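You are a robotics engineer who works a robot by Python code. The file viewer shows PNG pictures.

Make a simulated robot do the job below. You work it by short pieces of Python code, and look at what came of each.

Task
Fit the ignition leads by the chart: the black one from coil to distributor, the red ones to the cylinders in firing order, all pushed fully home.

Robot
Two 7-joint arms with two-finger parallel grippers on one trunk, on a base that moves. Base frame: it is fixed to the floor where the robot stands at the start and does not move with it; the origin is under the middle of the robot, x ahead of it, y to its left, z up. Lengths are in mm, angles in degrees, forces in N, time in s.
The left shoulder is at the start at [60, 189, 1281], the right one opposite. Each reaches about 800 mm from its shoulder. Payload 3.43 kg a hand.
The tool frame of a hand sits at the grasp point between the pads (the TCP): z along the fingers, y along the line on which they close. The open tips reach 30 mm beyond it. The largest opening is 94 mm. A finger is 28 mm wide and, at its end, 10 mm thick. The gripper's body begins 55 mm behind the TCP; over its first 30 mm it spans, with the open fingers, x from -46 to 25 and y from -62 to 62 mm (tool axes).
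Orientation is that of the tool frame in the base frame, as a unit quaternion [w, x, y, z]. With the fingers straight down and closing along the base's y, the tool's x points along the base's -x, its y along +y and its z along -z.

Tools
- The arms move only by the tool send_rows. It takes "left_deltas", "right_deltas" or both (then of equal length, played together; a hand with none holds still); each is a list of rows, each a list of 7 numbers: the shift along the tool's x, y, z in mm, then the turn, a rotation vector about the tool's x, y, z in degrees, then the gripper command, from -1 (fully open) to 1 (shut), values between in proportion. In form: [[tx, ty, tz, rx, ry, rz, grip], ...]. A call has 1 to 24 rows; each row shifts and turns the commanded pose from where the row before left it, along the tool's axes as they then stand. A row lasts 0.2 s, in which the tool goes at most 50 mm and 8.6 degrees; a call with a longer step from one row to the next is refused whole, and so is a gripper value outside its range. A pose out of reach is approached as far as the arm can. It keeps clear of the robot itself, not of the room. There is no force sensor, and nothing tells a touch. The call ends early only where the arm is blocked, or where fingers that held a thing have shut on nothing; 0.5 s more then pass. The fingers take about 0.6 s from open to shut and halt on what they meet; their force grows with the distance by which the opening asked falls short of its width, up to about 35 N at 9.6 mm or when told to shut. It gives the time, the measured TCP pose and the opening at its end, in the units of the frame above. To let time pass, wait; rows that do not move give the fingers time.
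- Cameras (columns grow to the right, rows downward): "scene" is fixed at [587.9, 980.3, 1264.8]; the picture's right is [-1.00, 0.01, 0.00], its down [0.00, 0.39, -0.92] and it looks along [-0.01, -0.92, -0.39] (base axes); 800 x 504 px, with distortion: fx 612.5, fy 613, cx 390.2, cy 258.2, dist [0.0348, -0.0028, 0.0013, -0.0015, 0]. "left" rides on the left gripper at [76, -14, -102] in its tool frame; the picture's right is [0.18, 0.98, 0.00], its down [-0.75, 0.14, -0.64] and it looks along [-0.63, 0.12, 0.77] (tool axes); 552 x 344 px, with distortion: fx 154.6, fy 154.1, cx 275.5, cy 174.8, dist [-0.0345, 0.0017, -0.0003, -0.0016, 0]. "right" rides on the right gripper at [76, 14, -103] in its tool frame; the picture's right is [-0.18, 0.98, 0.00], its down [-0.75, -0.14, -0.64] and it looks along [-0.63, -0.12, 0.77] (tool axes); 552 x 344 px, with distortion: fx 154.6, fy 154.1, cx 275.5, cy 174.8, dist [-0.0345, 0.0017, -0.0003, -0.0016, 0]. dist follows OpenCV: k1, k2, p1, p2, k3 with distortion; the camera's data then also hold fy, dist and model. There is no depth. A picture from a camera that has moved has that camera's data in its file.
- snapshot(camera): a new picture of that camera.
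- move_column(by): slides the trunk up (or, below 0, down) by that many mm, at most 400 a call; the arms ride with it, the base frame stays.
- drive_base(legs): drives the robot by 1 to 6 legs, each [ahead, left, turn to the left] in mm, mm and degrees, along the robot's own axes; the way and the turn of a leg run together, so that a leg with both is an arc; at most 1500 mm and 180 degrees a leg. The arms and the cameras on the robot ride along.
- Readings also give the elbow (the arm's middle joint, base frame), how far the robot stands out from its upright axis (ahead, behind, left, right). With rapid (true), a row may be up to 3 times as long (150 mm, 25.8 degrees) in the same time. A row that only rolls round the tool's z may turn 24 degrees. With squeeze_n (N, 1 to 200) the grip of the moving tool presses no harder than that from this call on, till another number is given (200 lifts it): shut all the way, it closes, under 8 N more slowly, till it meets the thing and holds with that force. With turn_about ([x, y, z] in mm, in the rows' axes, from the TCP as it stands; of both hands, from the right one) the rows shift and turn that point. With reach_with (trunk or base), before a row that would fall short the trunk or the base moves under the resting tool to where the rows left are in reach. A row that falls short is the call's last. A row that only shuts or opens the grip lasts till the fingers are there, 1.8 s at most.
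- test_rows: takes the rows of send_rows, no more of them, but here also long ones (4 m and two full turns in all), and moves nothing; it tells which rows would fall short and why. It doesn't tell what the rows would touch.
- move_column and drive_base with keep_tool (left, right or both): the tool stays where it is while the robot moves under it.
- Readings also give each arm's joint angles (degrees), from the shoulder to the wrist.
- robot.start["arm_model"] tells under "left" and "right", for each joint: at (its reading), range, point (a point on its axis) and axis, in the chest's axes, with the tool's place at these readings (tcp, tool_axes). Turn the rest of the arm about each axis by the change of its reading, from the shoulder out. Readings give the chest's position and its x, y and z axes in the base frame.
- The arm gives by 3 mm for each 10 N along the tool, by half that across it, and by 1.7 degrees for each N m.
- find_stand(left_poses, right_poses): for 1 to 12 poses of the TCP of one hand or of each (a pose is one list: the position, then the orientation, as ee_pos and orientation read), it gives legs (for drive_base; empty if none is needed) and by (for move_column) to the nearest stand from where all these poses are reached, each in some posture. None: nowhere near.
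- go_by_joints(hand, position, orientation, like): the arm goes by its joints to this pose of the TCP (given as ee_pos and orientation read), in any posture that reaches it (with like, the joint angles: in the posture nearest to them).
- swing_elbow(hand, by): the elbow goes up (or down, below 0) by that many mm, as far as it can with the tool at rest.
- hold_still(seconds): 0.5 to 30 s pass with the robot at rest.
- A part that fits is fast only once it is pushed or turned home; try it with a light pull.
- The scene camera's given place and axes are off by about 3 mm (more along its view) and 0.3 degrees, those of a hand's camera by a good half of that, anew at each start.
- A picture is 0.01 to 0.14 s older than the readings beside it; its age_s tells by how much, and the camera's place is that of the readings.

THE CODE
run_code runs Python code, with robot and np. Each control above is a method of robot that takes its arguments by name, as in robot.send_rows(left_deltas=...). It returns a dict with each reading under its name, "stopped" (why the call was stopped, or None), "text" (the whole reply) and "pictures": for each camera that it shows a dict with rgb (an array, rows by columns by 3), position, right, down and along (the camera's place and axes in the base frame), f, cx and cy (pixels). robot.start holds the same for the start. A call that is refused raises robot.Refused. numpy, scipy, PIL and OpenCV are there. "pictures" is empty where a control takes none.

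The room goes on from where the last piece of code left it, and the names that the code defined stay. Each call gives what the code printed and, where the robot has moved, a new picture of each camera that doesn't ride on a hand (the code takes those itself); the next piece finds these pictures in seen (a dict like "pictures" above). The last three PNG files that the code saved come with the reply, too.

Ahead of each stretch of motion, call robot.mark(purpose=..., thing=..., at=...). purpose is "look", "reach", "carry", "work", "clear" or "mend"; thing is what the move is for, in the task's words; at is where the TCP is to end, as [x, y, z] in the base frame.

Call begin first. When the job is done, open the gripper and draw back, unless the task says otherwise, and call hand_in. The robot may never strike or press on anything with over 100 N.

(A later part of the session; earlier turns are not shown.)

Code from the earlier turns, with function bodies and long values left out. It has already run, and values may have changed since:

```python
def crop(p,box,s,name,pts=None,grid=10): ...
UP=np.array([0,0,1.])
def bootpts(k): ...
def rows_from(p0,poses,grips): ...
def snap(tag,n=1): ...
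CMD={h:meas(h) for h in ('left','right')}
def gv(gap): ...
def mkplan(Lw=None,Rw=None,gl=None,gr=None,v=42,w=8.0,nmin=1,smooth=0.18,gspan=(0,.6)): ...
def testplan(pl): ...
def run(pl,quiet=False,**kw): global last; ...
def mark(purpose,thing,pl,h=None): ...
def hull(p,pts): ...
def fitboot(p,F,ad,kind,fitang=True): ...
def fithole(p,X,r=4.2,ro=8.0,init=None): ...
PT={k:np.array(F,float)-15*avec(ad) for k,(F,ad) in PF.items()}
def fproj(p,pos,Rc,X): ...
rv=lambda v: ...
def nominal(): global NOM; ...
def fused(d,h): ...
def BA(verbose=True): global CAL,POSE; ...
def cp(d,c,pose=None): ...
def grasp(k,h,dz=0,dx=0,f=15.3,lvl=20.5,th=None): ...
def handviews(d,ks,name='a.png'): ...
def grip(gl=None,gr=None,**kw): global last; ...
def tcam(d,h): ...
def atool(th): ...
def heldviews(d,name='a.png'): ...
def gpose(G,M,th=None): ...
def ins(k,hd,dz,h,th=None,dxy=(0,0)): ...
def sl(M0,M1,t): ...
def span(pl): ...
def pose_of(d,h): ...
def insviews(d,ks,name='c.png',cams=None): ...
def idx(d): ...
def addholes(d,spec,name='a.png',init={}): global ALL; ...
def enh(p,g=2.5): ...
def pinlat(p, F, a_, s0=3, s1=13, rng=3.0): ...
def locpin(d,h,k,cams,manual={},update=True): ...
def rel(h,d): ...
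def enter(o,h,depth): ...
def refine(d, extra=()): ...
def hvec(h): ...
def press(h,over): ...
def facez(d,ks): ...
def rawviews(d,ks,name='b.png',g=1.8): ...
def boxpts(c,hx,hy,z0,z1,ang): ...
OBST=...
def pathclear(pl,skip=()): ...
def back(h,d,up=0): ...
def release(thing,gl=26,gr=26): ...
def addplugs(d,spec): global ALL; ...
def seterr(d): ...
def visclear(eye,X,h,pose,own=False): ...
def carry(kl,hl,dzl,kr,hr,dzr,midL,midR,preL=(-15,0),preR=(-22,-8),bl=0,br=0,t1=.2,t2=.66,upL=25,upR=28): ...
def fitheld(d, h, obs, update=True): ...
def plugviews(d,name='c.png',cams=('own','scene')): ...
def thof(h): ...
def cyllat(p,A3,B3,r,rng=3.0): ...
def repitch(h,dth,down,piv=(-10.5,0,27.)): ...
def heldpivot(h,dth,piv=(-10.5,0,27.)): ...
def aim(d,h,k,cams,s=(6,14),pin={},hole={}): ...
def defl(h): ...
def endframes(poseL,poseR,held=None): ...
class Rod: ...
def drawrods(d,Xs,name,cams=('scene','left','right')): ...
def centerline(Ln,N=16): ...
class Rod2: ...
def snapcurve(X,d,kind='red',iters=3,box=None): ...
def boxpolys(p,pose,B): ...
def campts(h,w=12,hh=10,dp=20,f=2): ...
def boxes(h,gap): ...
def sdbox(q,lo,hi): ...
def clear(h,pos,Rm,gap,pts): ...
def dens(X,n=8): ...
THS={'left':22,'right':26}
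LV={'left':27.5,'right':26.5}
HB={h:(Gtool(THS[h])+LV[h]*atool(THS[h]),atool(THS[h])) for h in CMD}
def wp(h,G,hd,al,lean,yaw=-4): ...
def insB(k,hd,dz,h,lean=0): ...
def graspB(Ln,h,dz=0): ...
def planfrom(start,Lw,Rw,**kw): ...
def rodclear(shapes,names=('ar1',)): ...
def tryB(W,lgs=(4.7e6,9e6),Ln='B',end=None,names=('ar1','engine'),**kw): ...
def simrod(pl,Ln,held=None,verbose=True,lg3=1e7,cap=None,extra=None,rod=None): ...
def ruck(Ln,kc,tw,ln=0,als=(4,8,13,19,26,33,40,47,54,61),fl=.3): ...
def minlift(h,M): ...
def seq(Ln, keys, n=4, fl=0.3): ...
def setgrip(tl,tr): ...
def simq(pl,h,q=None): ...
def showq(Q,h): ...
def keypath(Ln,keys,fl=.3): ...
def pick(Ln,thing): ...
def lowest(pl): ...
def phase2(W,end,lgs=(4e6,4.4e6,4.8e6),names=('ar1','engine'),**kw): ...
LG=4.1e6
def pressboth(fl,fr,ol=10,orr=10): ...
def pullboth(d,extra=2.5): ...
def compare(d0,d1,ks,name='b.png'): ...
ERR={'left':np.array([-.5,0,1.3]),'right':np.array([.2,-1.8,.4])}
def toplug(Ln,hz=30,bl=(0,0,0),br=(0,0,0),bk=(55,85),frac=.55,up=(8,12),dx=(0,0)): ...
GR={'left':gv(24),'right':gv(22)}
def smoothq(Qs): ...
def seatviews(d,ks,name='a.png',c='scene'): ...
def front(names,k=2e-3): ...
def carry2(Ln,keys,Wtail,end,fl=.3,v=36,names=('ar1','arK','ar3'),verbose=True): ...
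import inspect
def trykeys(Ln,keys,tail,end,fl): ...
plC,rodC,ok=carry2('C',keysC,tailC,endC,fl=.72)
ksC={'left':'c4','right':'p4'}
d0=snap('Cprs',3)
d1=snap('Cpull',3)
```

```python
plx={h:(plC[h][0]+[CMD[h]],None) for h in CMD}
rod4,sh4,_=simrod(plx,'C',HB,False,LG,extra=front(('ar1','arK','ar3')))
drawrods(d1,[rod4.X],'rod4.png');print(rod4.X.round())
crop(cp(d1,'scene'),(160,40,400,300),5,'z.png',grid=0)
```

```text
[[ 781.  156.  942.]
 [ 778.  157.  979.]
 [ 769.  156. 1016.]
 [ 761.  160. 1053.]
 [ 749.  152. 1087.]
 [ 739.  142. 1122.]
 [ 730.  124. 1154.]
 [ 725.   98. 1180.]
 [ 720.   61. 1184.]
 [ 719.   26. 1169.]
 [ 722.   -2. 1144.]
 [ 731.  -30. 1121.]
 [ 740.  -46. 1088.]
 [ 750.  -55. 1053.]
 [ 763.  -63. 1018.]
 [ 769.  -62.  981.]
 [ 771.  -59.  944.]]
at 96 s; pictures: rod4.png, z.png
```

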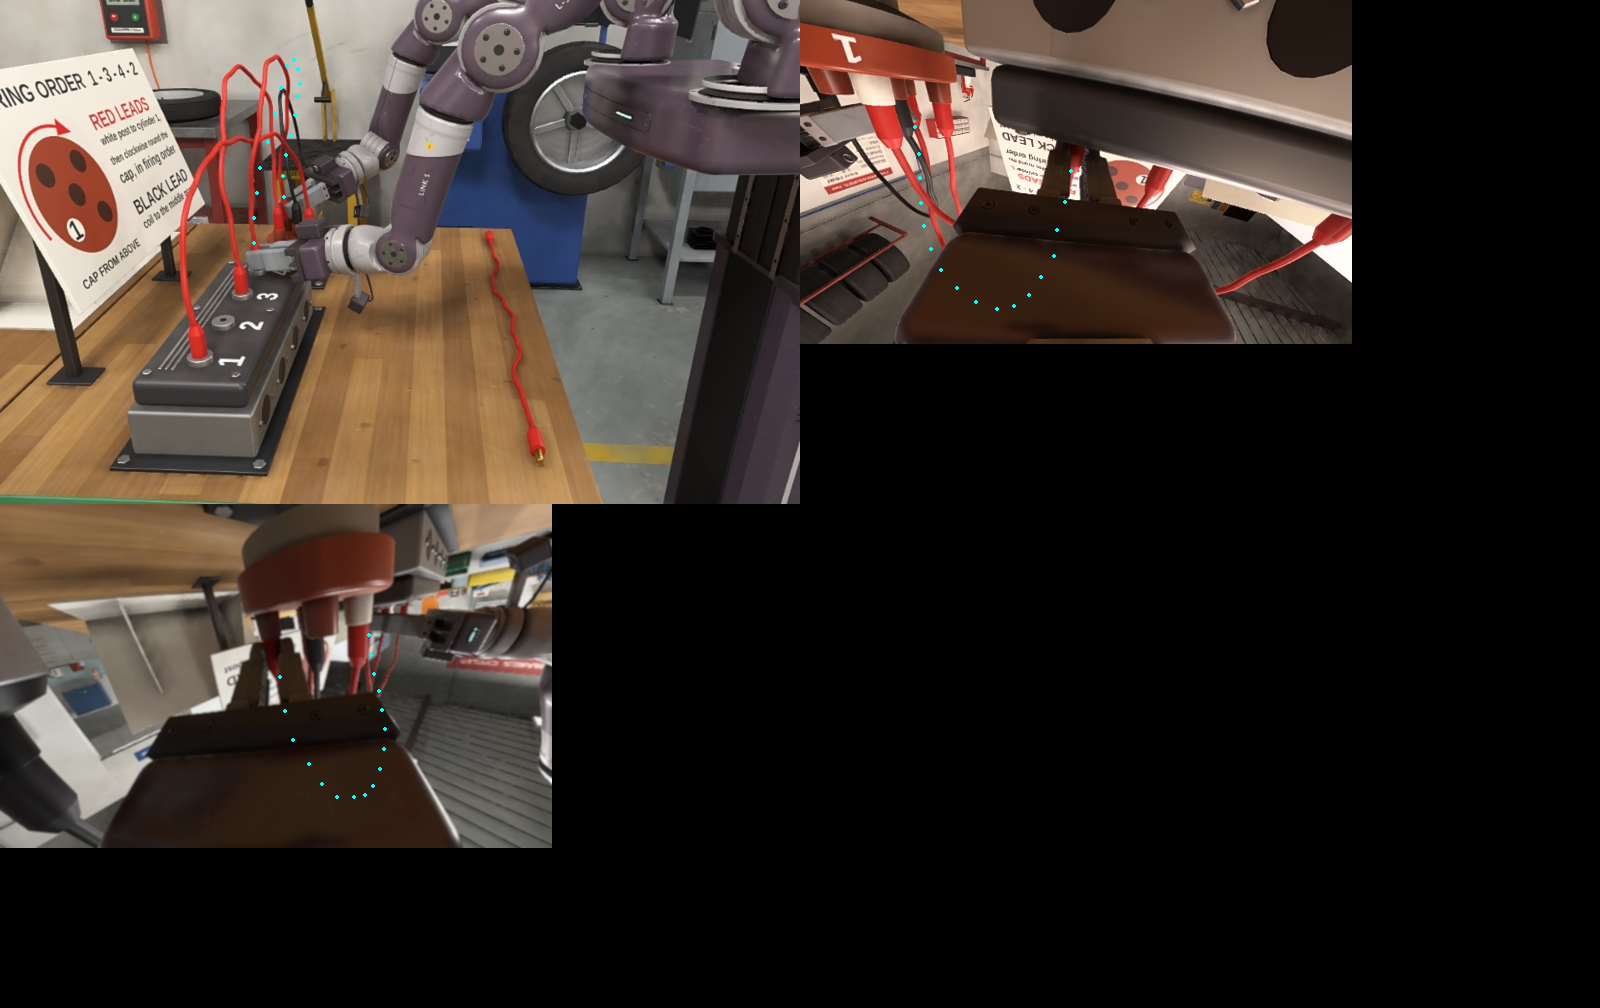

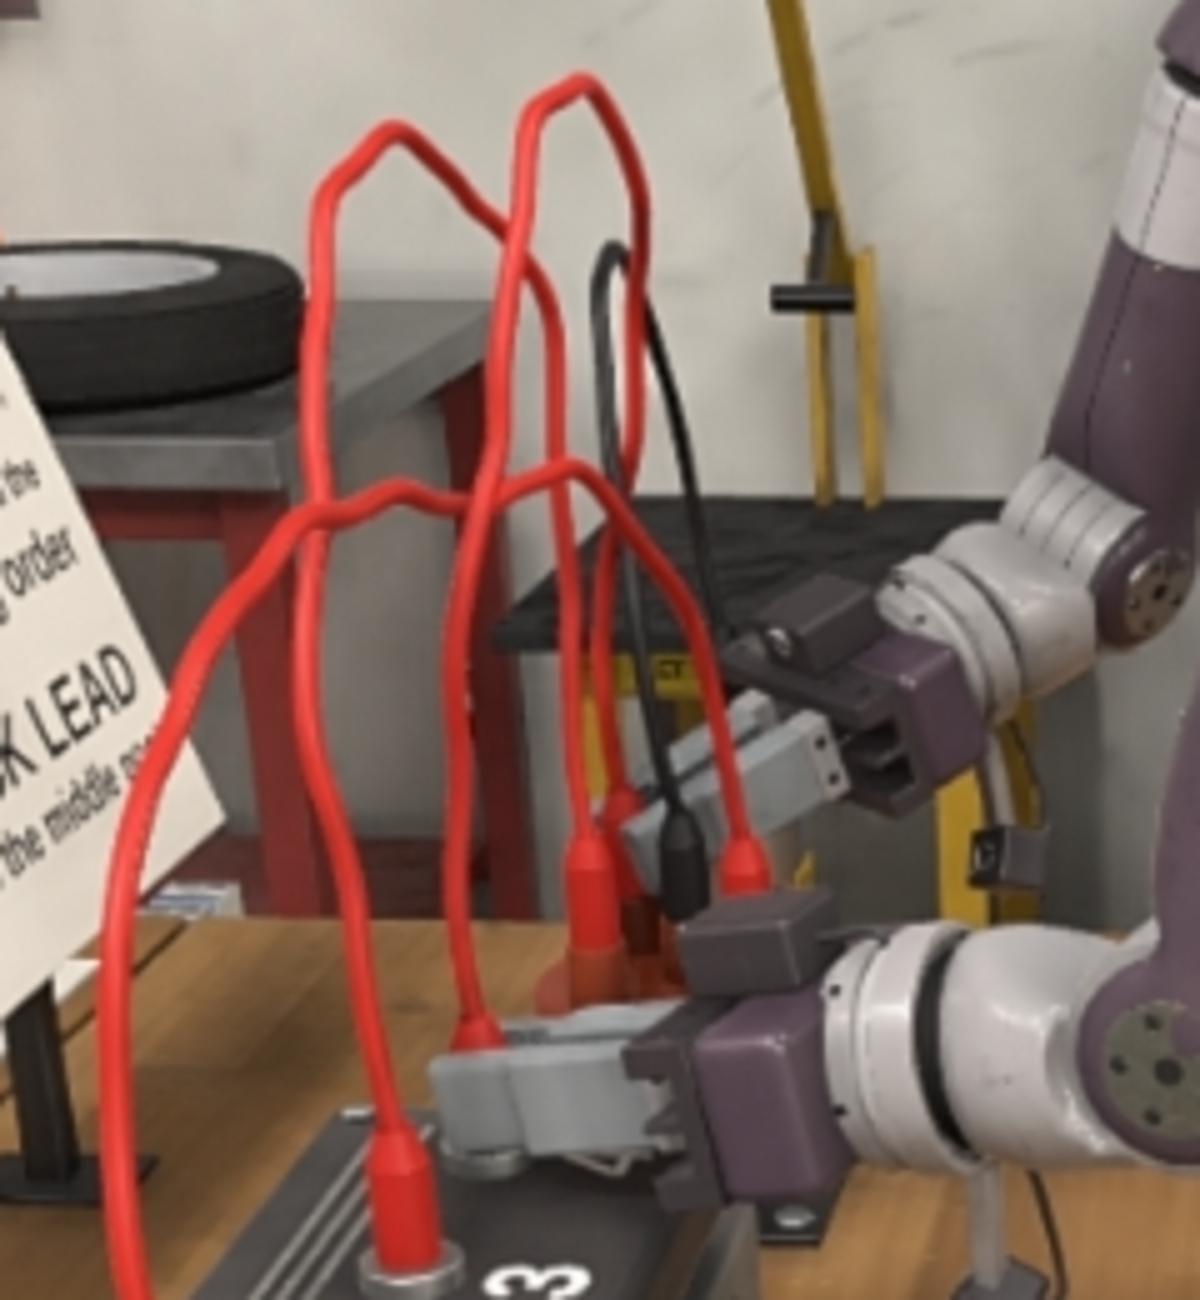

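```python
X4=rod4.X.copy();base=np.linspace(X4[0,0],X4[-1,0],len(X4));X4[:,0]=base+(X4[:,0]-base)*.6
OBST['p4']=bootpts('p4');OBST['c4']=bootpts('c4');OBST['ar4']=dens(X4);LEADD=OBST.pop('leads')
ERR['left'][:]=[-.5,0,.3];ERR['right'][:]=[.6,-.8,.3]
GRs=dict(GR);GR.update({'left':gv(24),'right':gv(22)})
for bl,br,bk,up in (((0,0,0),(0,0,0),(55,85),(8,12)),):
    W=toplug('D',hz=30,bl=bl,br=br,bk=bk,up=up)
    pl=mkplan(W['left'],W['right'],gv(32),gv(32),smooth=.2,gspan=(.35,.36))
    print(testplan(pl));pathclear(pl);Qs={h:simq(pl,h) for h in CMD};print(smoothq(Qs))
    for h in CMD: showq(Qs[h],h)
    lowest(pl)
GR.update(GRs)
```

```text
(18, 'every row is in reach')
left c43 c420 eng26 eng30 eng44 eng62 eng78 eng94 eng111 eng130 eng150 eng168 eng188 eng208 eng231 eng247 eng258 eng263
right p46 cap28 cap53 cap74 cap90 cap104 coi116 cap133 cap150 cap167 cap186 cap206 cap228 cap247 cap258 cap271 cap282 cap288
False
l J5   -7   -6   -7  -11  -18  -24  -30  -35  -39  -43  -46  -47  -47  -46  -44  -45  -92  -97  -99
l J6  -61  -63  -66  -68  -65  -62  -57  -52  -46  -40  -34  -28  -22  -16   -9   -1    5    9   12
l J7    2    2    1   -1   -5   -8  -12  -16  -20  -23  -27  -32  -37  -44  -50  -54  -12   -9   -9
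   end [ 14.  17.  95.  66. -99.  12.  -9.   0.] maxerr 0.2
r J5  -68  -69  -72  -77  -81  -84  -86  -87  -88  -87  -85  -82  -77  -73  -73  -88 -115 -120 -121
r J6  -63  -64  -66  -64  -59  -54  -49  -43  -37  -32  -26  -20  -14   -8   -1    5   12   18   21
r J7   19   17   15   11    8    5    2   -1   -4   -9  -14  -20  -27  -32  -34  -20    5   10   11
   end [  25.   18.   95.   71. -121.   21.   11.    0.] maxerr 0.1
left low [850, 858, 870, 883, 897, 910, 906, 903, 899, 895, 889, 881, 872, 863, 854, 843, 835, 831] tip [891, 898, 903, 901, 898, 896, 894, 893, 891, 888, 884, 878, 870, 862, 854, 846, 841, 838]
right low [877, 893, 912, 926, 931, 927, 922, 917, 913, 907, 900, 891, 881, 870, 857, 845, 835, 831] tip [897, 912, 921, 919, 915, 911, 907, 904, 900, 896, 890, 883, 874, 865, 856, 847, 841, 838]
at 96 s; pictures: scene
```

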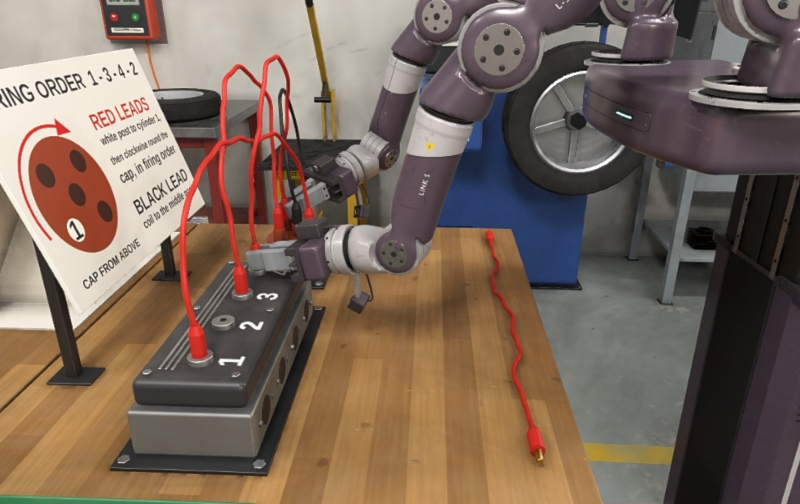

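```python
import itertools
GR.update({'left':gv(24),'right':gv(22)})
res={h:[] for h in CMD}
for b in itertools.product((-16,-8,0,8,16),(-16,-8,0,8,16),(-12,0,12)):
    W=toplug('D',hz=30,bl=b,br=b)
    pl=mkplan(W['left'],W['right'],gv(32),gv(32),smooth=.2,gspan=(.35,.36))
    for h in CMD:
        Q=simq(pl,h);res[h].append((np.abs(np.diff(Q[:,4])).max()+np.linalg.norm(b)*.25+Q[:,7].max()*5,b,len(Q),Q[-1,4:7].round()))
GR.update(GRs)
for h in CMD:
    for r in sorted(res[h],key=lambda x:x[0])[:8]: print(h,round(r[0],1),r[1:])
```

```text
left 11.3 ((16, 0, 12), 20, array([  31.,  -22., -138.]))
left 12.0 ((0, 16, 0), 19, array([-99.,  12.,  -9.]))
left 12.1 ((16, 0, 0), 21, array([  33.,  -21., -140.]))
left 13.1 ((8, 16, -12), 21, array([-99.,  12.,  -9.]))
left 13.1 ((-16, 8, 0), 20, array([-99.,  12.,  -9.]))
left 13.2 ((16, -8, 12), 20, array([  32.,  -22., -138.]))
left 13.6 ((16, -8, 0), 21, array([  33.,  -21., -140.]))
left 13.9 ((16, 8, 12), 20, array([  30.,  -23., -137.]))
right 8.7 ((8, 8, 0), 19, array([-121.,   21.,   11.]))
right 10.2 ((16, 8, 0), 21, array([-121.,   21.,   11.]))
right 10.4 ((0, 8, 12), 19, array([-121.,   21.,   11.]))
right 10.6 ((8, 16, 0), 20, array([-141.,   29.,   33.]))
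right 10.6 ((0, 16, 0), 19, array([-141.,   29.,   33.]))
right 10.7 ((-8, 8, 12), 20, array([-121.,   21.,   11.]))
right 10.7 ((8, 16, -12), 21, array([-135.,   25.,   26.]))
right 11.0 ((-16, 16, 0), 21, array([-138.,   27.,   30.]))
at 96 s; pictures: none, as the robot has not moved
```

```python
GR.update({'left':gv(24),'right':gv(22)})
W=toplug('D',hz=30,bl=(-3,14,0),br=(6,9,0))
plH=mkplan(W['left'],W['right'],gv(32),gv(32),smooth=.2,gspan=(.35,.36))
print(testplan(plH));pathclear(plH);QH={h:simq(plH,h) for h in CMD};print(smoothq(QH))
for h in CMD: showq(QH[h],h)
# dense check of the first part
pd=mkplan(W['left'],W['right'],None,None,smooth=.2,v=7,w=1.5)
pathclear({h:(pd[h][0][:16],pd[h][1][:16]) for h in pd})
pathclear({h:(pd[h][0][:16],pd[h][1][:16]) for h in pd},skip=('p4','c4','ar4'))
GR.update(GRs)
keysD=[(16,21,4,4,10,0,4,22),(27,32,35,35,21,0,22,46),(41,43,66,66,46,0,55,72),(72,72,72,72,172,-2,125,112)]
tailD=[[((735,328,968),-18,90,-4),((660,-70,968),14,90,-4)]]
endD=(insB('c2',-16,31,'left'),insB('p2',14,29,'right'))
Wk=keypath('D',keysD,.43)+tailD
pl=mkplan([wp('left',*w[0]) for w in Wk]+[endD[0]],[wp('right',*w[1]) for w in Wk]+[endD[1]],smooth=.25,w=7.8,v=36)
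CM=dict(CMD);CMD.update({h:graspB('D',h) for h in CMD})
pl=mkplan([wp('left',*w[0]) for w in Wk]+[endD[0]],[wp('right',*w[1]) for w in Wk]+[endD[1]],smooth=.25,w=7.8,v=36)
CMD.update(CM)
for h in CMD: showq(simq(pl,h,QH[h][-1]),h)
```

```text
(18, 'every row is in reach')
left c43 c421 eng26 eng29 eng42 eng58 eng72 eng87 eng104 eng123 eng144 eng163 eng184 eng206 eng224 eng242 eng256 eng263
right p46 cap28 cap53 cap73 cap89 cap100 cap112 cap127 cap143 cap160 cap179 cap200 coi222 coi238 cap253 cap268 cap281 cap288
True
l J5   -7   -6   -7  -12  -20  -28  -36  -44  -51  -59  -67  -74  -77  -78  -78  -81  -86  -90  -99
l J6  -61  -63  -67  -67  -63  -58  -53  -47  -40  -34  -28  -23  -18  -12   -6   -1    5    9   12
l J7    2    2    1    0   -2   -3   -4   -4   -3   -2   -0    0   -2   -7  -12  -15  -16  -16   -9
   end [ 14.  17.  95.  66. -99.  12.  -9.   0.] maxerr 0.0
r J5  -68  -69  -72  -78  -83  -88  -92  -97 -101 -105 -109 -111 -110 -106 -106 -109 -114 -117 -121
r J6  -63  -64  -66  -64  -60  -55  -50  -45  -41  -35  -30  -24  -17  -10   -3    4   11   17   21
r J7   19   17   15   12   11   11   11   12   12   13   14   13    9    3    0    1    5    8   11
   end [  25.   18.   95.   71. -121.   21.   11.    0.] maxerr 0.0
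left c42 c42 c42 c44 c47 c410 c414 c418 c423 eng24 eng25 eng25 eng25 eng25 eng26 eng26
right p42 p43 p45 p410 p416 cap20 cap23 cap26 cap30 cap34 cap39 cap43 cap48 cap53 cap57 cap61
left eng4 eng5 eng7 eng9 eng11 eng14 eng18 eng21 eng23 eng24 eng25 eng25 eng25 eng25 eng26 eng26
right cap4 mid7 mid9 mid13 mid18 cap20 cap23 cap26 cap30 cap34 cap39 cap43 cap48 cap53 cap57 cap61
l J5  -99 -109 -116  -89  -71  -63  -61  -61  -62  -63  -64  -63  -61  -58  -55  -50  -44  -40  -37  -34  -32  -30  -28  -27
l J6   12    9    3   -4  -11  -19  -28  -36  -44  -51  -59  -66  -72  -76  -80  -83  -85  -83  -81  -79  -75  -70  -65  -62
l J7   -9   -2    1  -30  -52  -64  -69  -71  -72  -72  -70  -67  -62  -54  -45  -35  -25  -18  -11   -5    1    5    7    8
   end [  8.  60.  59.  43. -27. -62.   8.   0.] maxerr 0.2
r J5 -121 -129 -143 -164  -59  -60  -62  -64  -65  -65  -65  -64  -62  -57  -52  -45  -39  -35  -33  -31  -30  -28  -27  -26
r J6   21   18   11    3  -11  -19  -27  -34  -41  -48  -55  -62  -68  -73  -78  -82  -84  -84  -82  -80  -78  -74  -68  -65
r J7   11   16   23   40  -72  -73  -75  -75  -75  -75  -74  -72  -67  -60  -51  -40  -30  -23  -17  -11   -6   -1    2    3
   end [ 11.  45.  70.  60. -26. -65.   3.   0.] maxerr 8.4
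at 96 s; pictures: scene
```

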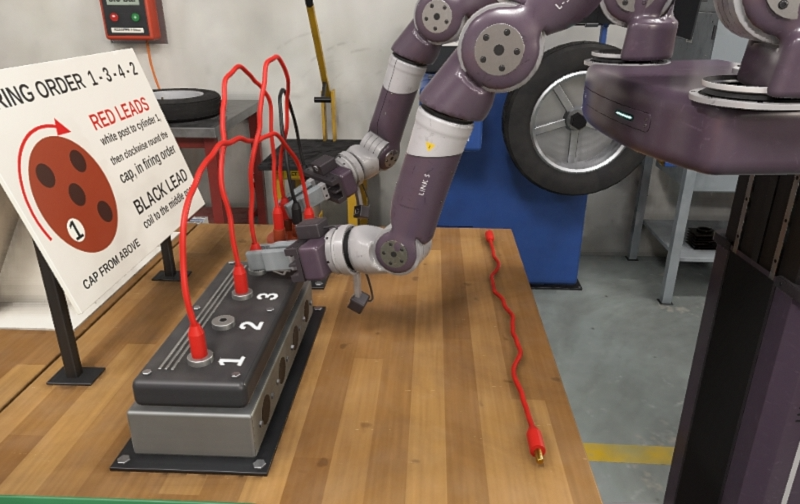

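```python
def planD(keys,tail=None,end=None,fl=.43):
    Wk=keypath('D',keys,fl)+(tail or tailD);end=end or endD
    CM=dict(CMD);CMD.update({h:graspB('D',h) for h in CMD})
    try: pl=mkplan([wp('left',*w[0]) for w in Wk]+[end[0]],[wp('right',*w[1]) for w in Wk]+[end[1]],smooth=.25,w=7.8,v=36)
    finally: CMD.update(CM)
    return pl
q0={h:simq({h:([graspB('D',h,z) for z in (20,10,0)],None)},h,QH[h][-1])[-1] for h in CMD};print(q0)
res={h:[] for h in CMD}
for a1,t1,a2,t2 in itertools.product((16,20,24,28),(-8,-3,2),(30,35),(25,35)):
    keys=[(a1,a1,t1,t1,14,0,4,24),(a2,a2,t2,t2,25,0,20,48),(43,44,64,64,50,0,55,74),(72,72,72,72,172,-2,125,112)]
    pl=planD(keys)
    for h in CMD:
        Q=simq({h:(pl[h][0][:10],None)},h,q0[h]);res[h].append((round(np.abs(np.diff(Q[:,4])).max()+Q[:,7].max()*5,1),a1,t1,a2,t2))
for h in CMD:
    for a1 in (16,20,24,28): print(h,sorted([r for r in res[h] if r[1]==a1])[:3])
```

```text
{'left': array([  13.97,   26.42,   95.  ,   58.18, -105.81,   11.84,   -2.22,
          0.  ]), 'right': array([  24.74,   27.4 ,   95.  ,   63.35, -123.96,   21.69,   14.5 ,
          0.  ])}
left [(np.float64(6.5), 16, -8, 35, 25), (np.float64(7.3), 16, -3, 35, 25), (np.float64(7.7), 16, -8, 35, 35)]
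left [(np.float64(6.7), 20, -8, 35, 25), (np.float64(7.0), 20, -8, 35, 35), (np.float64(7.5), 20, -3, 35, 25)]
left [(np.float64(8.0), 24, -3, 35, 25), (np.float64(8.7), 24, -8, 35, 25), (np.float64(8.7), 24, -8, 35, 35)]
left [(np.float64(8.9), 28, -3, 35, 25), (np.float64(9.6), 28, -3, 35, 35), (np.float64(9.7), 28, 2, 35, 25)]
right [(np.float64(25.3), 16, -8, 35, 25), (np.float64(46.9), 16, -8, 35, 35), (np.float64(47.7), 16, -3, 35, 25)]
right [(np.float64(23.0), 20, -8, 35, 25), (np.float64(24.5), 20, -8, 35, 35), (np.float64(26.5), 20, -8, 30, 25)]
right [(np.float64(15.7), 24, -8, 35, 25), (np.float64(19.1), 24, -3, 35, 25), (np.float64(25.6), 24, -8, 35, 35)]
right [(np.float64(14.0), 28, -8, 35, 25), (np.float64(18.7), 28, 2, 35, 25), (np.float64(21.1), 28, -3, 35, 25)]
at 96 s; pictures: none, as the robot has not moved
```

```python
def evalD(keys,**kw):
    pl=planD(keys,**kw);rod,sh,out=simrod(pl,'D',HB,False,LG);print(keys,len(out))
    for n,c in zip(('pivL','pivR','|L| ','|R| ','midz','midx'),out.T): print(' ',n,' '.join(f'{v:5.1f}' if n[0] not in 'ms' else f'{v:5.0f}' for v in c))
    for h in CMD:
        Q=simq(pl,h,q0[h]);print('  ',h[0],'J5',Q[:12,4].round(),'err',Q[:,7].max().round(1))
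    return pl,rod,sh
for keys in ([(18,24,-3,-6,14,0,4,24),(33,35,27,25,28,0,16,46),(43,44,64,64,48,0,45,68),(72,72,72,72,172,-2,120,112)],
             [(18,24,-3,-6,18,0,4,24),(33,35,27,25,36,0,16,46),(43,44,64,64,56,0,45,66),(72,72,72,72,172,-2,120,112)]):
    evalD(keys)
```

```text
[(18, 24, -3, -6, 14, 0, 4, 24), (33, 35, 27, 25, 28, 0, 16, 46), (43, 44, 64, 64, 48, 0, 45, 68), (72, 72, 72, 72, 172, -2, 120, 112)] 24
  pivL   1.4   2.3   3.1   4.0   4.6   5.0   4.9   4.6   4.9   4.9   4.1   2.4   0.7   0.4   0.2   0.0  -0.1  -0.1  -0.2  -0.2  -0.3  -0.2   0.0   0.2
  pivR   1.5   2.4   3.2   4.2   4.7   5.2   5.2   4.8   5.1   5.0   4.2   2.5   0.7   0.4   0.2   0.1   0.1   0.2   0.3   0.4   0.5   0.6   0.9   1.0
  |L|    1.4   2.3   3.1   4.1   4.7   5.4   5.7   5.8   5.8   5.3   4.3   2.6   1.6   1.4   1.4   1.6   1.8   2.1   2.4   2.7   2.9   2.8   2.5   2.3
  |R|    1.5   2.4   3.2   4.2   4.8   5.5   5.7   5.7   5.8   5.3   4.4   2.6   1.5   1.4   1.4   1.6   1.8   2.1   2.4   2.7   3.0   2.9   2.5   2.3
  midz    -8   -15   -24   -33   -40   -45   -47   -47   -49   -23    18    72   105   128   146   158   163   165   166   167   168   172   179   182
  midx    -7    -9   -11   -14   -17   -19   -20   -22    11    50    63    41    -2    -8   -13   -19   -23   -26   -28   -29   -29   -24   -10    -2
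   l J5 [-106. -106. -107. -109. -109. -104.  -95.  -86.  -81.  -77.  -74.  -71.] err 0.0
   r J5 [-124. -125. -125. -126. -127. -120.  -98.  -86.  -79.  -75.  -72.  -70.] err 0.0
[(18, 24, -3, -6, 18, 0, 4, 24), (33, 35, 27, 25, 36, 0, 16, 46), (43, 44, 64, 64, 56, 0, 45, 66), (72, 72, 72, 72, 172, -2, 120, 112)] 24
  pivL   1.4   2.3   3.0   3.7   4.1   4.4   4.6   4.5   3.9   3.0  -0.1   0.1   0.6   0.3   0.2   0.0  -0.1  -0.1  -0.2  -0.2  -0.3  -0.2   0.0   0.2
  pivR   1.5   2.3   2.9   3.7   4.2   4.5   4.7   4.7   4.1   3.2  -0.1   0.2   0.6   0.3   0.2   0.1   0.1   0.2   0.3   0.4   0.5   0.6   0.9   1.0
  |L|    1.4   2.3   3.0   3.8   4.4   4.9   5.5   6.0   6.2   6.2   4.2   1.7   1.3   1.3   1.3   1.5   1.8   2.1   2.4   2.7   2.9   2.8   2.5   2.3
  |R|    1.5   2.3   3.0   3.7   4.2   4.6   5.3   5.9   6.0   5.9   4.0   1.5   1.2   1.2   1.3   1.5   1.8   2.1   2.4   2.7   3.0   2.9   2.5   2.3
  midz    -8   -15   -24   -33   -40   -45   -51   -56   -55   -53    29    93   113   132   148   159   163   165   166   167   168   172   179   182
  midx    -7   -10   -13   -16   -20   -25   -30   -33   -38   -44   -78   -25    -3    -9   -13   -19   -23   -26   -28   -29   -29   -24   -10    -2
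   l J5 [-106. -106. -106. -109. -109. -104.  -93.  -85.  -80.  -76.  -73.  -70.] err 0.0
   r J5 [-124. -125. -125. -126. -127. -120.  -96.  -84.  -77.  -73.  -70.  -69.] err 0.0
at 96 s; pictures: none, as the robot has not moved
```

```python
for keys in ([(16,24,0,-6,20,0,4,20),(28,34,32,27,38,0,14,38),(41,42,66,66,56,0,42,58),(72,72,72,72,172,-2,120,112)],
             [(15,24,0,-6,24,0,4,20),(26,33,34,27,44,0,14,36),(40,41,68,66,62,0,42,56),(72,72,72,72,172,-2,120,112)]):
    pl,rod,sh=evalD(keys);lowest(pl)
```

```text
[(16, 24, 0, -6, 20, 0, 4, 20), (28, 34, 32, 27, 38, 0, 14, 38), (41, 42, 66, 66, 56, 0, 42, 58), (72, 72, 72, 72, 172, -2, 120, 112)] 25
  pivL   1.3   2.0   2.6   3.1   3.2   3.2   3.0   3.0   2.9   2.6   1.8  -0.6  -0.6   0.2   0.1   0.0  -0.0  -0.1  -0.1  -0.2  -0.2  -0.3  -0.2   0.0   0.2
  pivR   1.4   2.1   2.6   3.3   3.6   3.8   3.8   3.6   3.3   3.0   2.0  -0.6  -0.6   0.2   0.1   0.1   0.1   0.1   0.2   0.3   0.4   0.5   0.6   0.9   1.0
  |L|    1.3   2.0   2.6   3.3   3.7   4.0   4.2   4.7   5.5   6.2   6.2   4.8   1.9   1.1   1.1   1.3   1.6   1.9   2.1   2.4   2.7   2.9   2.8   2.5   2.3
  |R|    1.4   2.1   2.8   3.3   3.6   3.8   4.1   4.7   5.4   6.0   5.9   4.6   1.7   1.0   1.1   1.3   1.6   1.9   2.2   2.5   2.8   3.0   2.9   2.5   2.3
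  midz    -7   -13   -21   -28   -33   -37   -42   -46   -50   -54   -49    10    96   123   139   152   160   164   165   166   167   168   172   179   182
  midx    -7   -10   -13   -17   -21   -26   -35   -45   -52   -55   -60   -86   -42    -9   -12   -16   -21   -24   -26   -28   -29   -29   -23   -10    -2
   l J5 [-106. -106. -107. -109. -109.  -77.  -66.  -63.  -63.  -64.  -65.  -65.] err 0.1
   r J5 [-124. -125. -125. -126. -127. -118.  -90.  -77.  -72.  -69.  -68.  -67.] err 0.0
left low [803, 809, 815, 818, 819, 820, 821, 823, 825, 826, 829, 832, 838, 838, 837, 839, 843, 848, 853, 858, 862, 867, 871, 875, 876] tip [809, 810, 813, 815, 817, 819, 821, 823, 826, 828, 830, 833, 838, 845, 854, 865, 876, 885, 893, 901, 909, 916, 919, 918, 917]
right low [803, 808, 814, 819, 821, 822, 824, 825, 827, 828, 830, 834, 840, 850, 856, 859, 864, 870, 875, 880, 885, 889, 893, 896, 897] tip [808, 808, 808, 810, 812, 815, 817, 820, 823, 826, 829, 832, 838, 846, 855, 866, 877, 886, 895, 902, 910, 917, 920, 918, 917]
[(15, 24, 0, -6, 24, 0, 4, 20), (26, 33, 34, 27, 44, 0, 14, 36), (40, 41, 68, 66, 62, 0, 42, 56), (72, 72, 72, 72, 172, -2, 120, 112)] 25
  pivL   1.3   2.0   2.5   2.9   2.9   2.7   2.3   2.2   2.2   1.9   1.1  -0.6  -1.5  -0.0  -0.0  -0.0  -0.0  -0.1  -0.1  -0.2  -0.2  -0.3  -0.2   0.0   0.2
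  pivR   1.4   2.0   2.5   3.0   3.4   3.6   3.5   2.9   2.6   2.3   1.4  -0.5  -1.5   0.0   0.0   0.0   0.0   0.1   0.2   0.3   0.4   0.5   0.6   0.9   1.0
  |L|    1.3   2.0   2.6   3.2   3.6   3.8   4.0   4.4   5.3   6.1   6.3   5.6   3.0   0.9   1.0   1.2   1.5   1.9   2.1   2.4   2.7   2.9   2.8   2.5   2.3
  |R|    1.4   2.1   2.7   3.2   3.5   3.6   3.7   4.0   5.2   5.9   6.0   5.3   2.8   0.7   0.9   1.2   1.5   1.9   2.2   2.5   2.7   3.0   2.9   2.5   2.3
  midz    -7   -13   -21   -28   -32   -36   -40   -43   -47   -51   -49   -15    80   127   141   153   161   164   165   166   167   168   172   179   182
  midx    -7   -11   -14   -17   -22   -27   -39   -56   -67   -71   -74   -92   -75   -13   -14   -17   -21   -24   -26   -28   -29   -29   -23   -10    -2
   l J5 [-106. -106. -107. -109.  -97.  -63.  -56.  -55.  -57.  -59.  -61.  -62.] err 0.1
   r J5 [-124. -125. -125. -126. -127. -114.  -85.  -73.  -68.  -66.  -65.  -65.] err 0.1
left low [803, 809, 815, 818, 819, 819, 820, 821, 823, 825, 827, 830, 836, 835, 835, 837, 842, 848, 853, 857, 862, 867, 871, 875, 876] tip [809, 811, 813, 816, 817, 819, 821, 823, 825, 827, 829, 832, 837, 844, 853, 864, 875, 885, 893, 901, 909, 916, 919, 918, 917]
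right low [803, 808, 814, 819, 821, 821, 822, 823, 825, 826, 829, 832, 838, 848, 855, 858, 864, 869, 875, 880, 885, 889, 893, 896, 897] tip [808, 808, 808, 810, 812, 814, 816, 819, 821, 824, 827, 831, 836, 845, 854, 865, 876, 886, 894, 902, 910, 917, 920, 918, 917]
at 96 s; pictures: none, as the robot has not moved
```

```python
release('red lead for cylinder 4',24,22)
mark('reach','red lead for cylinder 2',plH);print(run(plH))
d=snap('Dhov',3)
addplugs(d,{'left':['DL'],'right':['DR']});seterr(d)
seatviews(d,['c4','p4','p3'],'seat.png')
```

```text
left pos [757.7 164.7 926.1] err [ 0.01 -0.28  0.1 ] rot [ 0.11  0.03 -0.09] gap 23.7 q [-14.4, 69.0, 52.9, 40.7, -6.3, -60.7, 1.8]
right pos [751.9 -76.4 930.3] err [ 0.5  -0.89  0.02] rot [0.04 0.08 0.  ] gap 21.7 q [20.8, 78.5, 22.2, 59.9, -68.4, -62.6, 19.1]
t 97.3 chest [142.8, 139.0, 1274.7] stopped None
left pos [422.8 422.9 864.3] err [-1.81 -0.53  1.11] rot [-0.06  0.18 -0.05] gap 31.5 q [13.4, 17.7, 94.3, 66.2, -97.6, 11.5, -10.1]
right pos [ 377.8 -202.7  865.3] err [ 1.18 -3.12  1.45] rot [ 0.1  -0.06  0.14] gap 31.6 q [25.5, 18.3, 94.8, 70.5, -120.5, 20.6, 9.8]
t 102.1 chest [141.4, 138.6, 1274.2] stopped None
True
left DL [0.45 0.12] 86.4
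right DR [-0.78 -0.22] -94.2
left refined by [-0.41  0.05 -0.04] actual-cmd [-1.92 -0.06  0.81]
right refined by [-0.63  0.36 -0.  ] actual-cmd [-0.09 -2.87  1.02]
ERR {'left': array([-1.92, -0.06,  0.81]), 'right': array([-0.09, -2.87,  1.02])}
at 102 s; pictures: scene, c.png, seat.png
```

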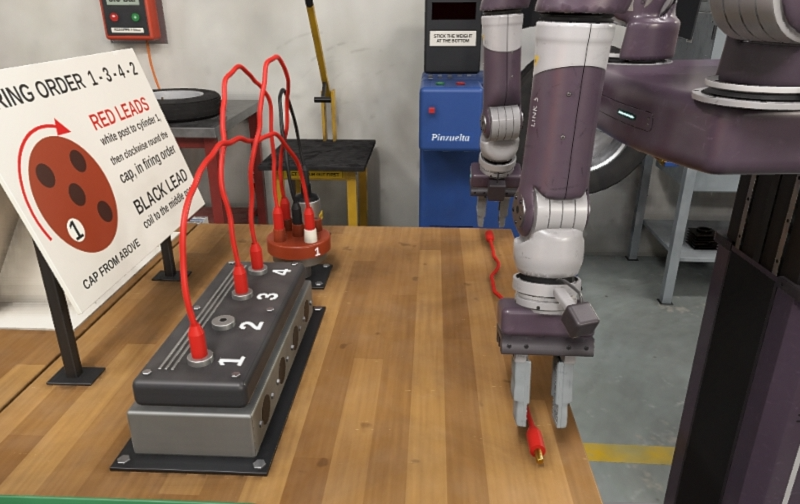

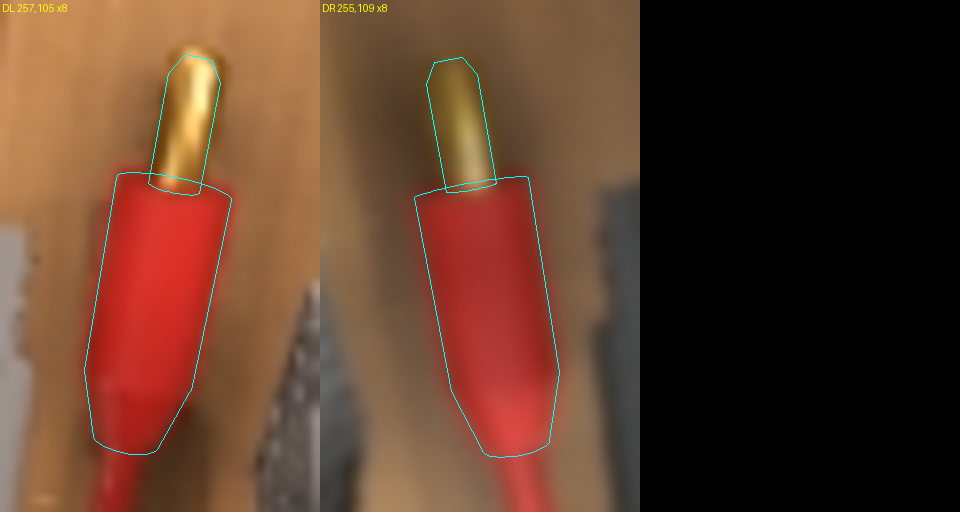

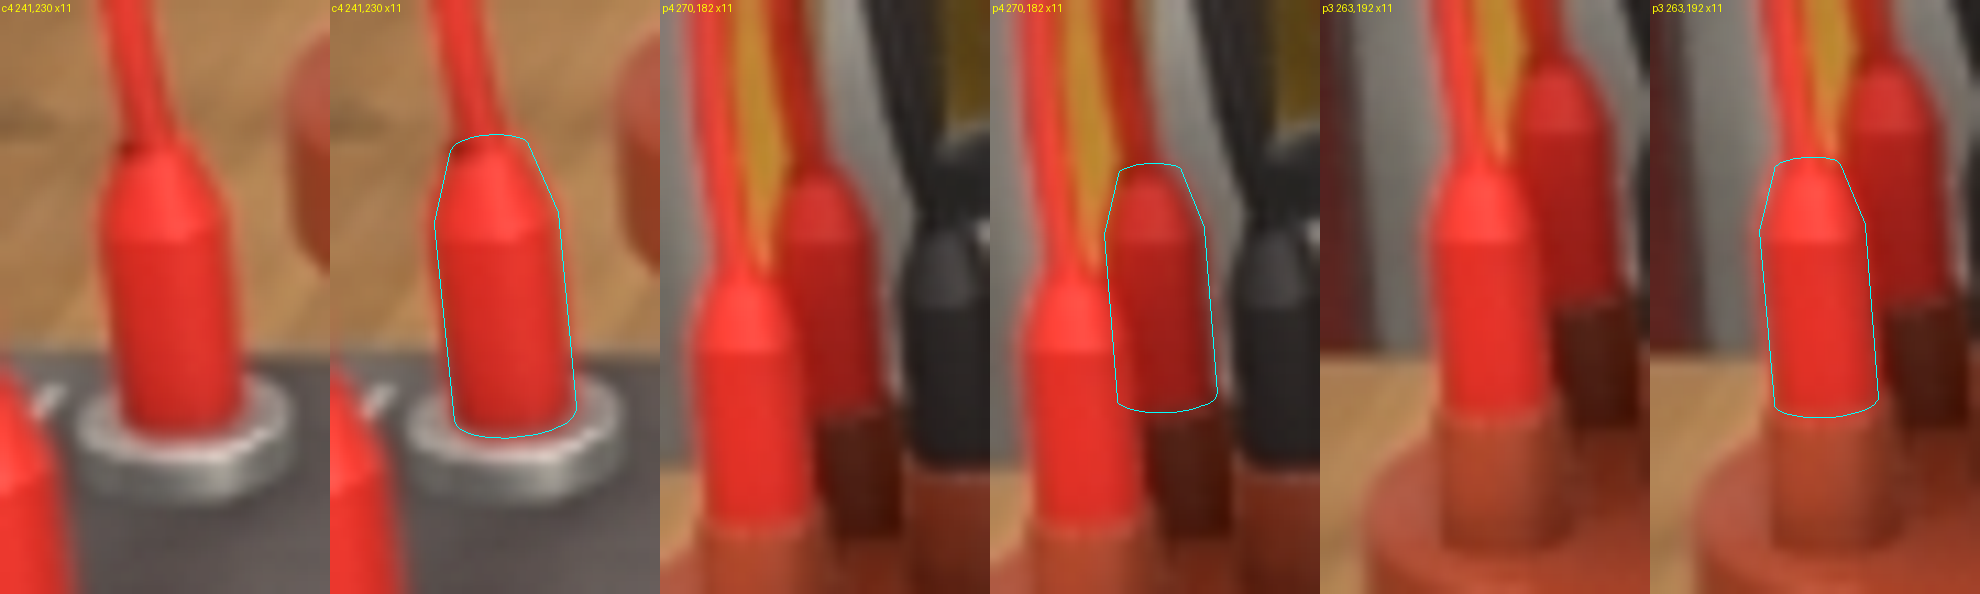

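```python
ERR['left'][1]+=.5
d=pick('D','red lead for cylinder 2')
```

```text
(5, 'every row is in reach')
left pos [425.3 424.8 833.9] err [-0.73  1.81  1.22] rot [-0.06  0.18 -0.05] gap 31.5 q [13.2, 28.4, 92.8, 58.7, -105.8, 11.9, -1.5]
right pos [ 378.2 -198.8  834.3] err [ 0.88 -1.29  1.17] rot [ 0.1  -0.06  0.14] gap 31.6 q [24.9, 32.7, 87.7, 68.0, -129.7, 23.3, 20.5]
t 103.7 chest [140.2, 139.6, 1277.8] stopped None
left pos [425.3 425.2 833.6] err [-0.73  2.21  0.92] rot [-0.06  0.2  -0.22] gap 15.5 q [13.4, 28.5, 92.6, 58.8, -105.8, 11.8, -1.7]
right pos [ 378.3 -199.   834.4] err [ 0.98 -1.49  1.27] rot [ 0.11 -0.05  0.22] gap 15.4 q [24.9, 32.6, 87.6, 68.1, -129.6, 23.2, 20.3]
t 104.3 chest [140.3, 139.5, 1277.7] stopped None
at 104 s; pictures: scene, a.png
```

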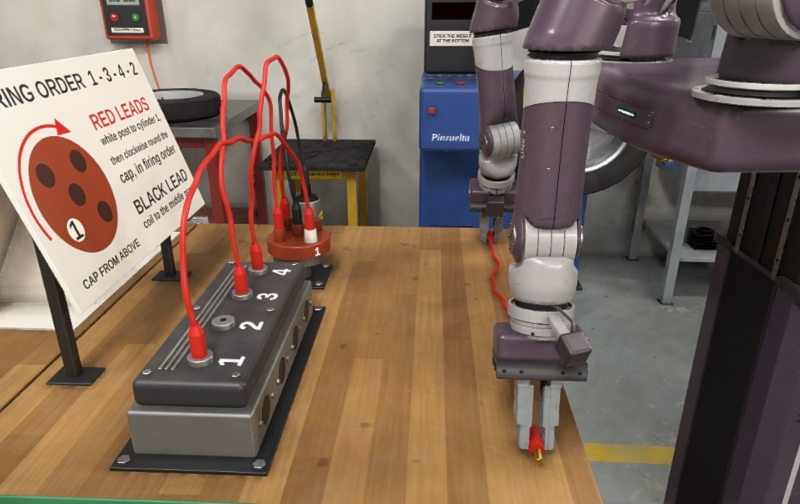

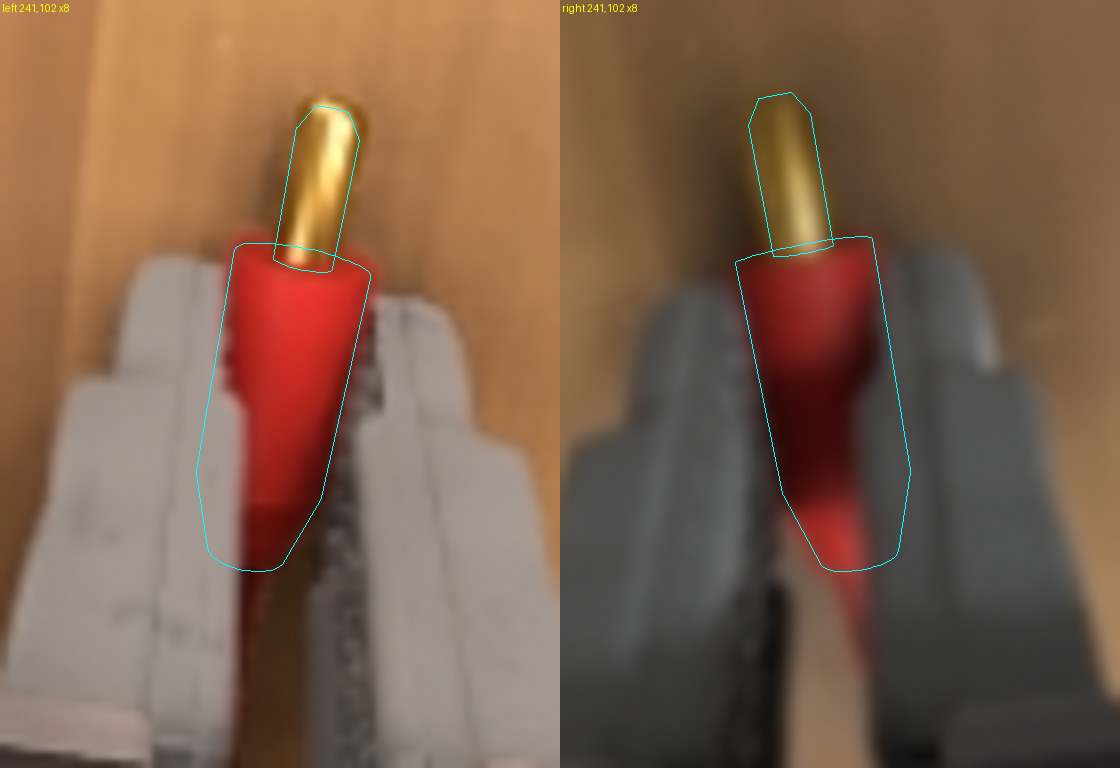

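```python
ERR['left'][:]=[-.8,.8,.8];ERR['right'][:]=[.6,-1.3,.6]
keysD=[(17,25,-2,-9,20,0,4,22),(30,35,30,25,39,0,14,40),(42,43,65,64,58,0,42,60),(72,72,72,72,172,-2,120,112)]
tailD=[[((735,328,968),-18,90,-4),((660,-70,968),14,90,-4)]]
endD=(insB('c2',-16,31,'left'),insB('p2',14,29,'right'))
plD,rodD,ok=carry2('D',keysD,tailD,endD,fl=.43,names=('ar1','arK','ar3','ar4'));print(ok)
print(robot.test_rows(**{h+'_deltas':rows_from(CMD[h],plD[h][0][:12],plD[h][1][:12]) for h in CMD})['text'])
```

```text
(25, 'every row is in reach')
l J5 -106 -106 -107 -108 -109 -102  -80  -72  -69  -68  -67  -66  -66  -65  -62  -58  -53  -47  -42  -38  -36  -33  -32  -29  -27  -26
l J6   12   10    5    1   -6  -12  -18  -26  -33  -40  -47  -54  -61  -67  -73  -77  -81  -84  -84  -83  -80  -77  -74  -69  -64  -61
l J7   -2   -3   -6   -8  -10  -20  -45  -56  -62  -65  -67  -68  -67  -65  -58  -50  -41  -31  -23  -16  -10   -4    1    6    8    9
   end [  7.  62.  59.  40. -26. -61.   9.   0.] maxerr 0.0
r J5 -130 -129 -129 -128 -130 -123 -110  -89  -79  -73  -70  -68  -67  -65  -62  -57  -51  -43  -38  -35  -32  -31  -30  -28  -27  -26
r J6   23   20   13    6   -2   -9  -15  -20  -26  -33  -40  -48  -55  -62  -68  -74  -79  -83  -84  -83  -81  -79  -77  -73  -67  -65
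r J7   20   18   12    5    3   -6  -21  -44  -56  -63  -68  -71  -72  -71  -65  -57  -47  -36  -28  -21  -15  -10   -5   -1    2    3
   end [ 11.  46.  69.  58. -26. -65.   3.   0.] maxerr 0.0
left eng258 eng257 eng257 eng260 eng268 eng277 eng275 eng272 eng268 eng264 eng259 eng254 eng247 eng234 eng218 eng200 eng173 eng143 eng111 eng80 eng53 eng41 eng43 eng35 eng34
right cap283 cap283 cap284 cap288 cap295 coi304 cap309 cap306 cap302 cap297 cap293 cap287 cap278 cap261 cap239 cap214 cap185 cap159 cap136 cap112 cap90 cap69 cap46 cap33 mid26
left low [803, 809, 815, 820, 821, 822, 823, 824, 826, 828, 830, 833, 839, 841, 839, 839, 843, 848, 853, 857, 862, 867, 871, 875, 876] tip [809, 811, 813, 816, 818, 820, 822, 824, 826, 828, 831, 833, 838, 845, 854, 864, 875, 885, 893, 901, 909, 916, 919, 918, 917]
right low [803, 807, 814, 819, 823, 824, 826, 827, 828, 830, 832, 835, 840, 850, 858, 860, 864, 870, 875, 880, 885, 889, 893, 896, 897] tip [807, 808, 809, 811, 813, 816, 818, 821, 824, 826, 829, 833, 838, 846, 855, 865, 876, 886, 894, 902, 910, 917, 920, 918, 917]
pivL   1.3   2.0   2.7   3.3   3.5   3.5   3.4   3.3   3.2   2.9   2.0  -0.6  -0.3   0.3   0.2   0.1  -0.0  -0.1  -0.1  -0.2  -0.2  -0.3  -0.2   0.0   0.2
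pivR   1.4   2.0   2.6   3.3   3.7   3.9   3.9   3.9   3.7   3.2   2.2  -0.6  -0.2   0.4   0.2   0.1   0.1   0.1   0.2   0.2   0.4   0.5   0.6   0.8   1.0
|L|    1.3   2.0   2.7   3.4   3.8   4.1   4.4   4.9   5.6   6.2   6.2   4.4   1.6   1.1   1.1   1.3   1.5   1.8   2.1   2.4   2.6   2.8   2.8   2.4   2.3
|R|    1.4   2.0   2.8   3.4   3.7   3.9   4.2   4.8   5.5   6.0   5.9   4.2   1.4   1.0   1.0   1.2   1.5   1.8   2.1   2.4   2.7   2.9   2.9   2.5   2.3
midz    -6   -13   -20   -29   -34   -38   -43   -47   -51   -54   -48    26   101   122   139   152   161   165   166   167   167   169   173   179   182
midx    -9   -12   -14   -17   -22   -27   -36   -45   -52   -56   -62   -87   -32    -6   -11   -15   -20   -24   -26   -28   -29   -29   -23   -10    -2
ar1    341   336   330   326   324   324   330   338   341   339   334   330   298   267   257   246   226   201   176   151   122    88    51    17     2
arK    365   361   355   351   350   350   356   363   363   358   353   348   324   295   283   268   244   217   190   163   137   110    78    49    34
ar3    391   386   380   376   375   375   380   377   373   368   363   358   337   315   301   283   259   228   198   169   141   116    91    59    41
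ar4    392   388   382   379   377   378   383   387   384   379   374   368   346   310   290   268   242   215   186   157   127    96    58    18     3
chrt   477   474   472   474   477   481   492   491   488   484   480   475   468   457   442   425   400   370   339   307   276   244   210   183   169
topx   393   391   390   388   386   384   378   371   369   370   369   351   415   456   470   487   509   536   564   593   622   653   691   731   753
topz   804   804   804   804   804   804   804   804   804   806   815   895   977  1009  1039  1066  1088  1103  1113  1123  1131  1139  1147  1152  1154
True
every row is in reach
at 104 s; pictures: scene
```

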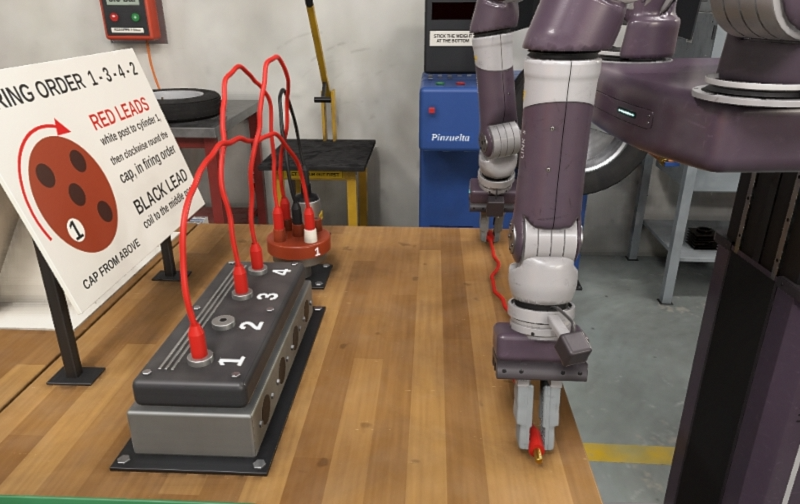

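```python
keysD=[(17,25,-2,-9,20,0,20,22),(30,35,30,25,39,0,44,40),(42,43,65,64,58,0,72,60),(72,72,72,72,172,-2,145,112)]
plD,rodD,ok=carry2('D',keysD,tailD,endD,fl=.43,names=('ar1','ar4'));print(ok)
print([visclear(np.array([588,982,1266.]),PT['p2']+UP*z,'left',endD[0]) for z in (0,15,30)])
```

```text
(24, 'every row is in reach')
l J5 -106 -106 -106 -107 -108 -102  -87  -75  -70  -66  -63  -61  -60  -57  -54  -51  -48  -43  -39  -36  -34  -32  -30  -28  -27
l J6   12   10    5    1   -6  -12  -18  -25  -33  -40  -47  -55  -62  -69  -74  -77  -80  -82  -81  -79  -76  -73  -68  -63  -60
l J7   -2   -3   -6   -8  -10  -18  -34  -47  -55  -59  -62  -63  -62  -59  -52  -44  -35  -25  -17  -10   -4    2    6    8    9
   end [  7.  61.  61.  38. -27. -60.   9.   0.] maxerr 0.0
r J5 -130 -129 -127 -126 -128 -120 -110  -92  -78  -70  -65  -61  -58  -56  -52  -47  -42  -37  -34  -32  -31  -30  -28  -27  -26
r J6   23   19   12    5   -3  -10  -15  -20  -27  -34  -42  -50  -58  -65  -71  -76  -79  -82  -81  -80  -78  -76  -72  -67  -64
r J7   20   17   11    4    2   -7  -16  -36  -50  -59  -64  -67  -68  -66  -59  -50  -40  -30  -22  -16  -10   -5   -0    2    4
   end [ 11.  45.  71.  56. -26. -64.   4.   0.] maxerr 0.0
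left eng256 eng251 eng246 eng245 eng249 eng254 eng248 eng243 eng238 eng233 eng229 eng224 eng216 eng203 eng188 eng170 eng143 eng112 eng80 eng53 eng40 eng43 eng35 eng34
right cap281 cap277 cap274 cap273 coi276 coi281 cap285 cap279 cap274 cap269 cap265 cap259 cap249 cap231 cap208 cap183 cap156 cap132 cap111 cap89 cap69 cap47 cap33 mid26
left low [803, 809, 816, 820, 821, 822, 823, 825, 826, 828, 831, 834, 840, 840, 839, 840, 844, 850, 856, 861, 866, 871, 875, 876] tip [809, 811, 813, 816, 818, 820, 822, 824, 826, 828, 831, 834, 839, 847, 856, 866, 878, 888, 898, 907, 915, 919, 918, 917]
right low [803, 808, 814, 819, 823, 824, 826, 827, 829, 830, 832, 836, 842, 852, 858, 861, 866, 872, 878, 883, 889, 893, 896, 897] tip [807, 808, 809, 811, 813, 816, 818, 821, 824, 827, 830, 834, 839, 847, 857, 868, 879, 890, 899, 908, 916, 920, 918, 917]
pivL   1.3   2.1   2.8   3.4   3.7   3.8   3.8   3.7   3.2   2.4   1.1  -0.8   0.2   0.3   0.1   0.0  -0.0  -0.1  -0.2  -0.2  -0.3  -0.2   0.0   0.2
pivR   1.4   2.1   2.8   3.6   4.1   4.3   4.3   4.2   3.6   2.7   1.2  -0.8   0.3   0.3   0.2   0.1   0.1   0.1   0.2   0.3   0.5   0.6   0.8   1.0
|L|    1.3   2.1   2.9   3.8   4.3   4.8   5.3   5.8   6.1   6.1   5.8   4.1   1.2   1.1   1.1   1.3   1.6   1.9   2.3   2.6   2.8   2.8   2.4   2.3
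|R|    1.4   2.1   2.9   3.6   4.2   4.9   5.4   5.8   6.0   5.9   5.5   3.9   1.0   1.0   1.1   1.3   1.6   2.0   2.3   2.6   2.9   2.9   2.5   2.3
midz    -6   -13   -21   -29   -34   -39   -43   -47   -48   -45   -28    38   108   126   142   155   162   165   167   167   168   173   179   182
midx   -12   -21   -29   -39   -48   -55   -58   -59   -61   -65   -77   -84   -13    -7   -11   -16   -22   -25   -27   -29   -30   -24   -10    -2
ar1    341   337   332   330   330   330   328   323   318   312   307   299   253   237   228   218   198   174   150   123    89    52    17     2
ar4    393   389   385   381   379   374   369   363   357   350   345   337   300   279   260   239   213   186   157   128    97    59    18     3
chrt   478   475   475   479   474   470   466   462   458   453   449   444   437   425   412   395   369   339   308   276   244   210   183   169
topx   392   389   385   383   381   380   382   386   389   391   386   384   466   487   501   516   539   566   594   622   652   690   731   753
topz   804   804   804   804   804   804   804   804   808   815   836   907   985  1015  1045  1071  1093  1108  1119  1129  1138  1147  1152  1154
True
[13, 22, 31]
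at 104 s; pictures: scene
```

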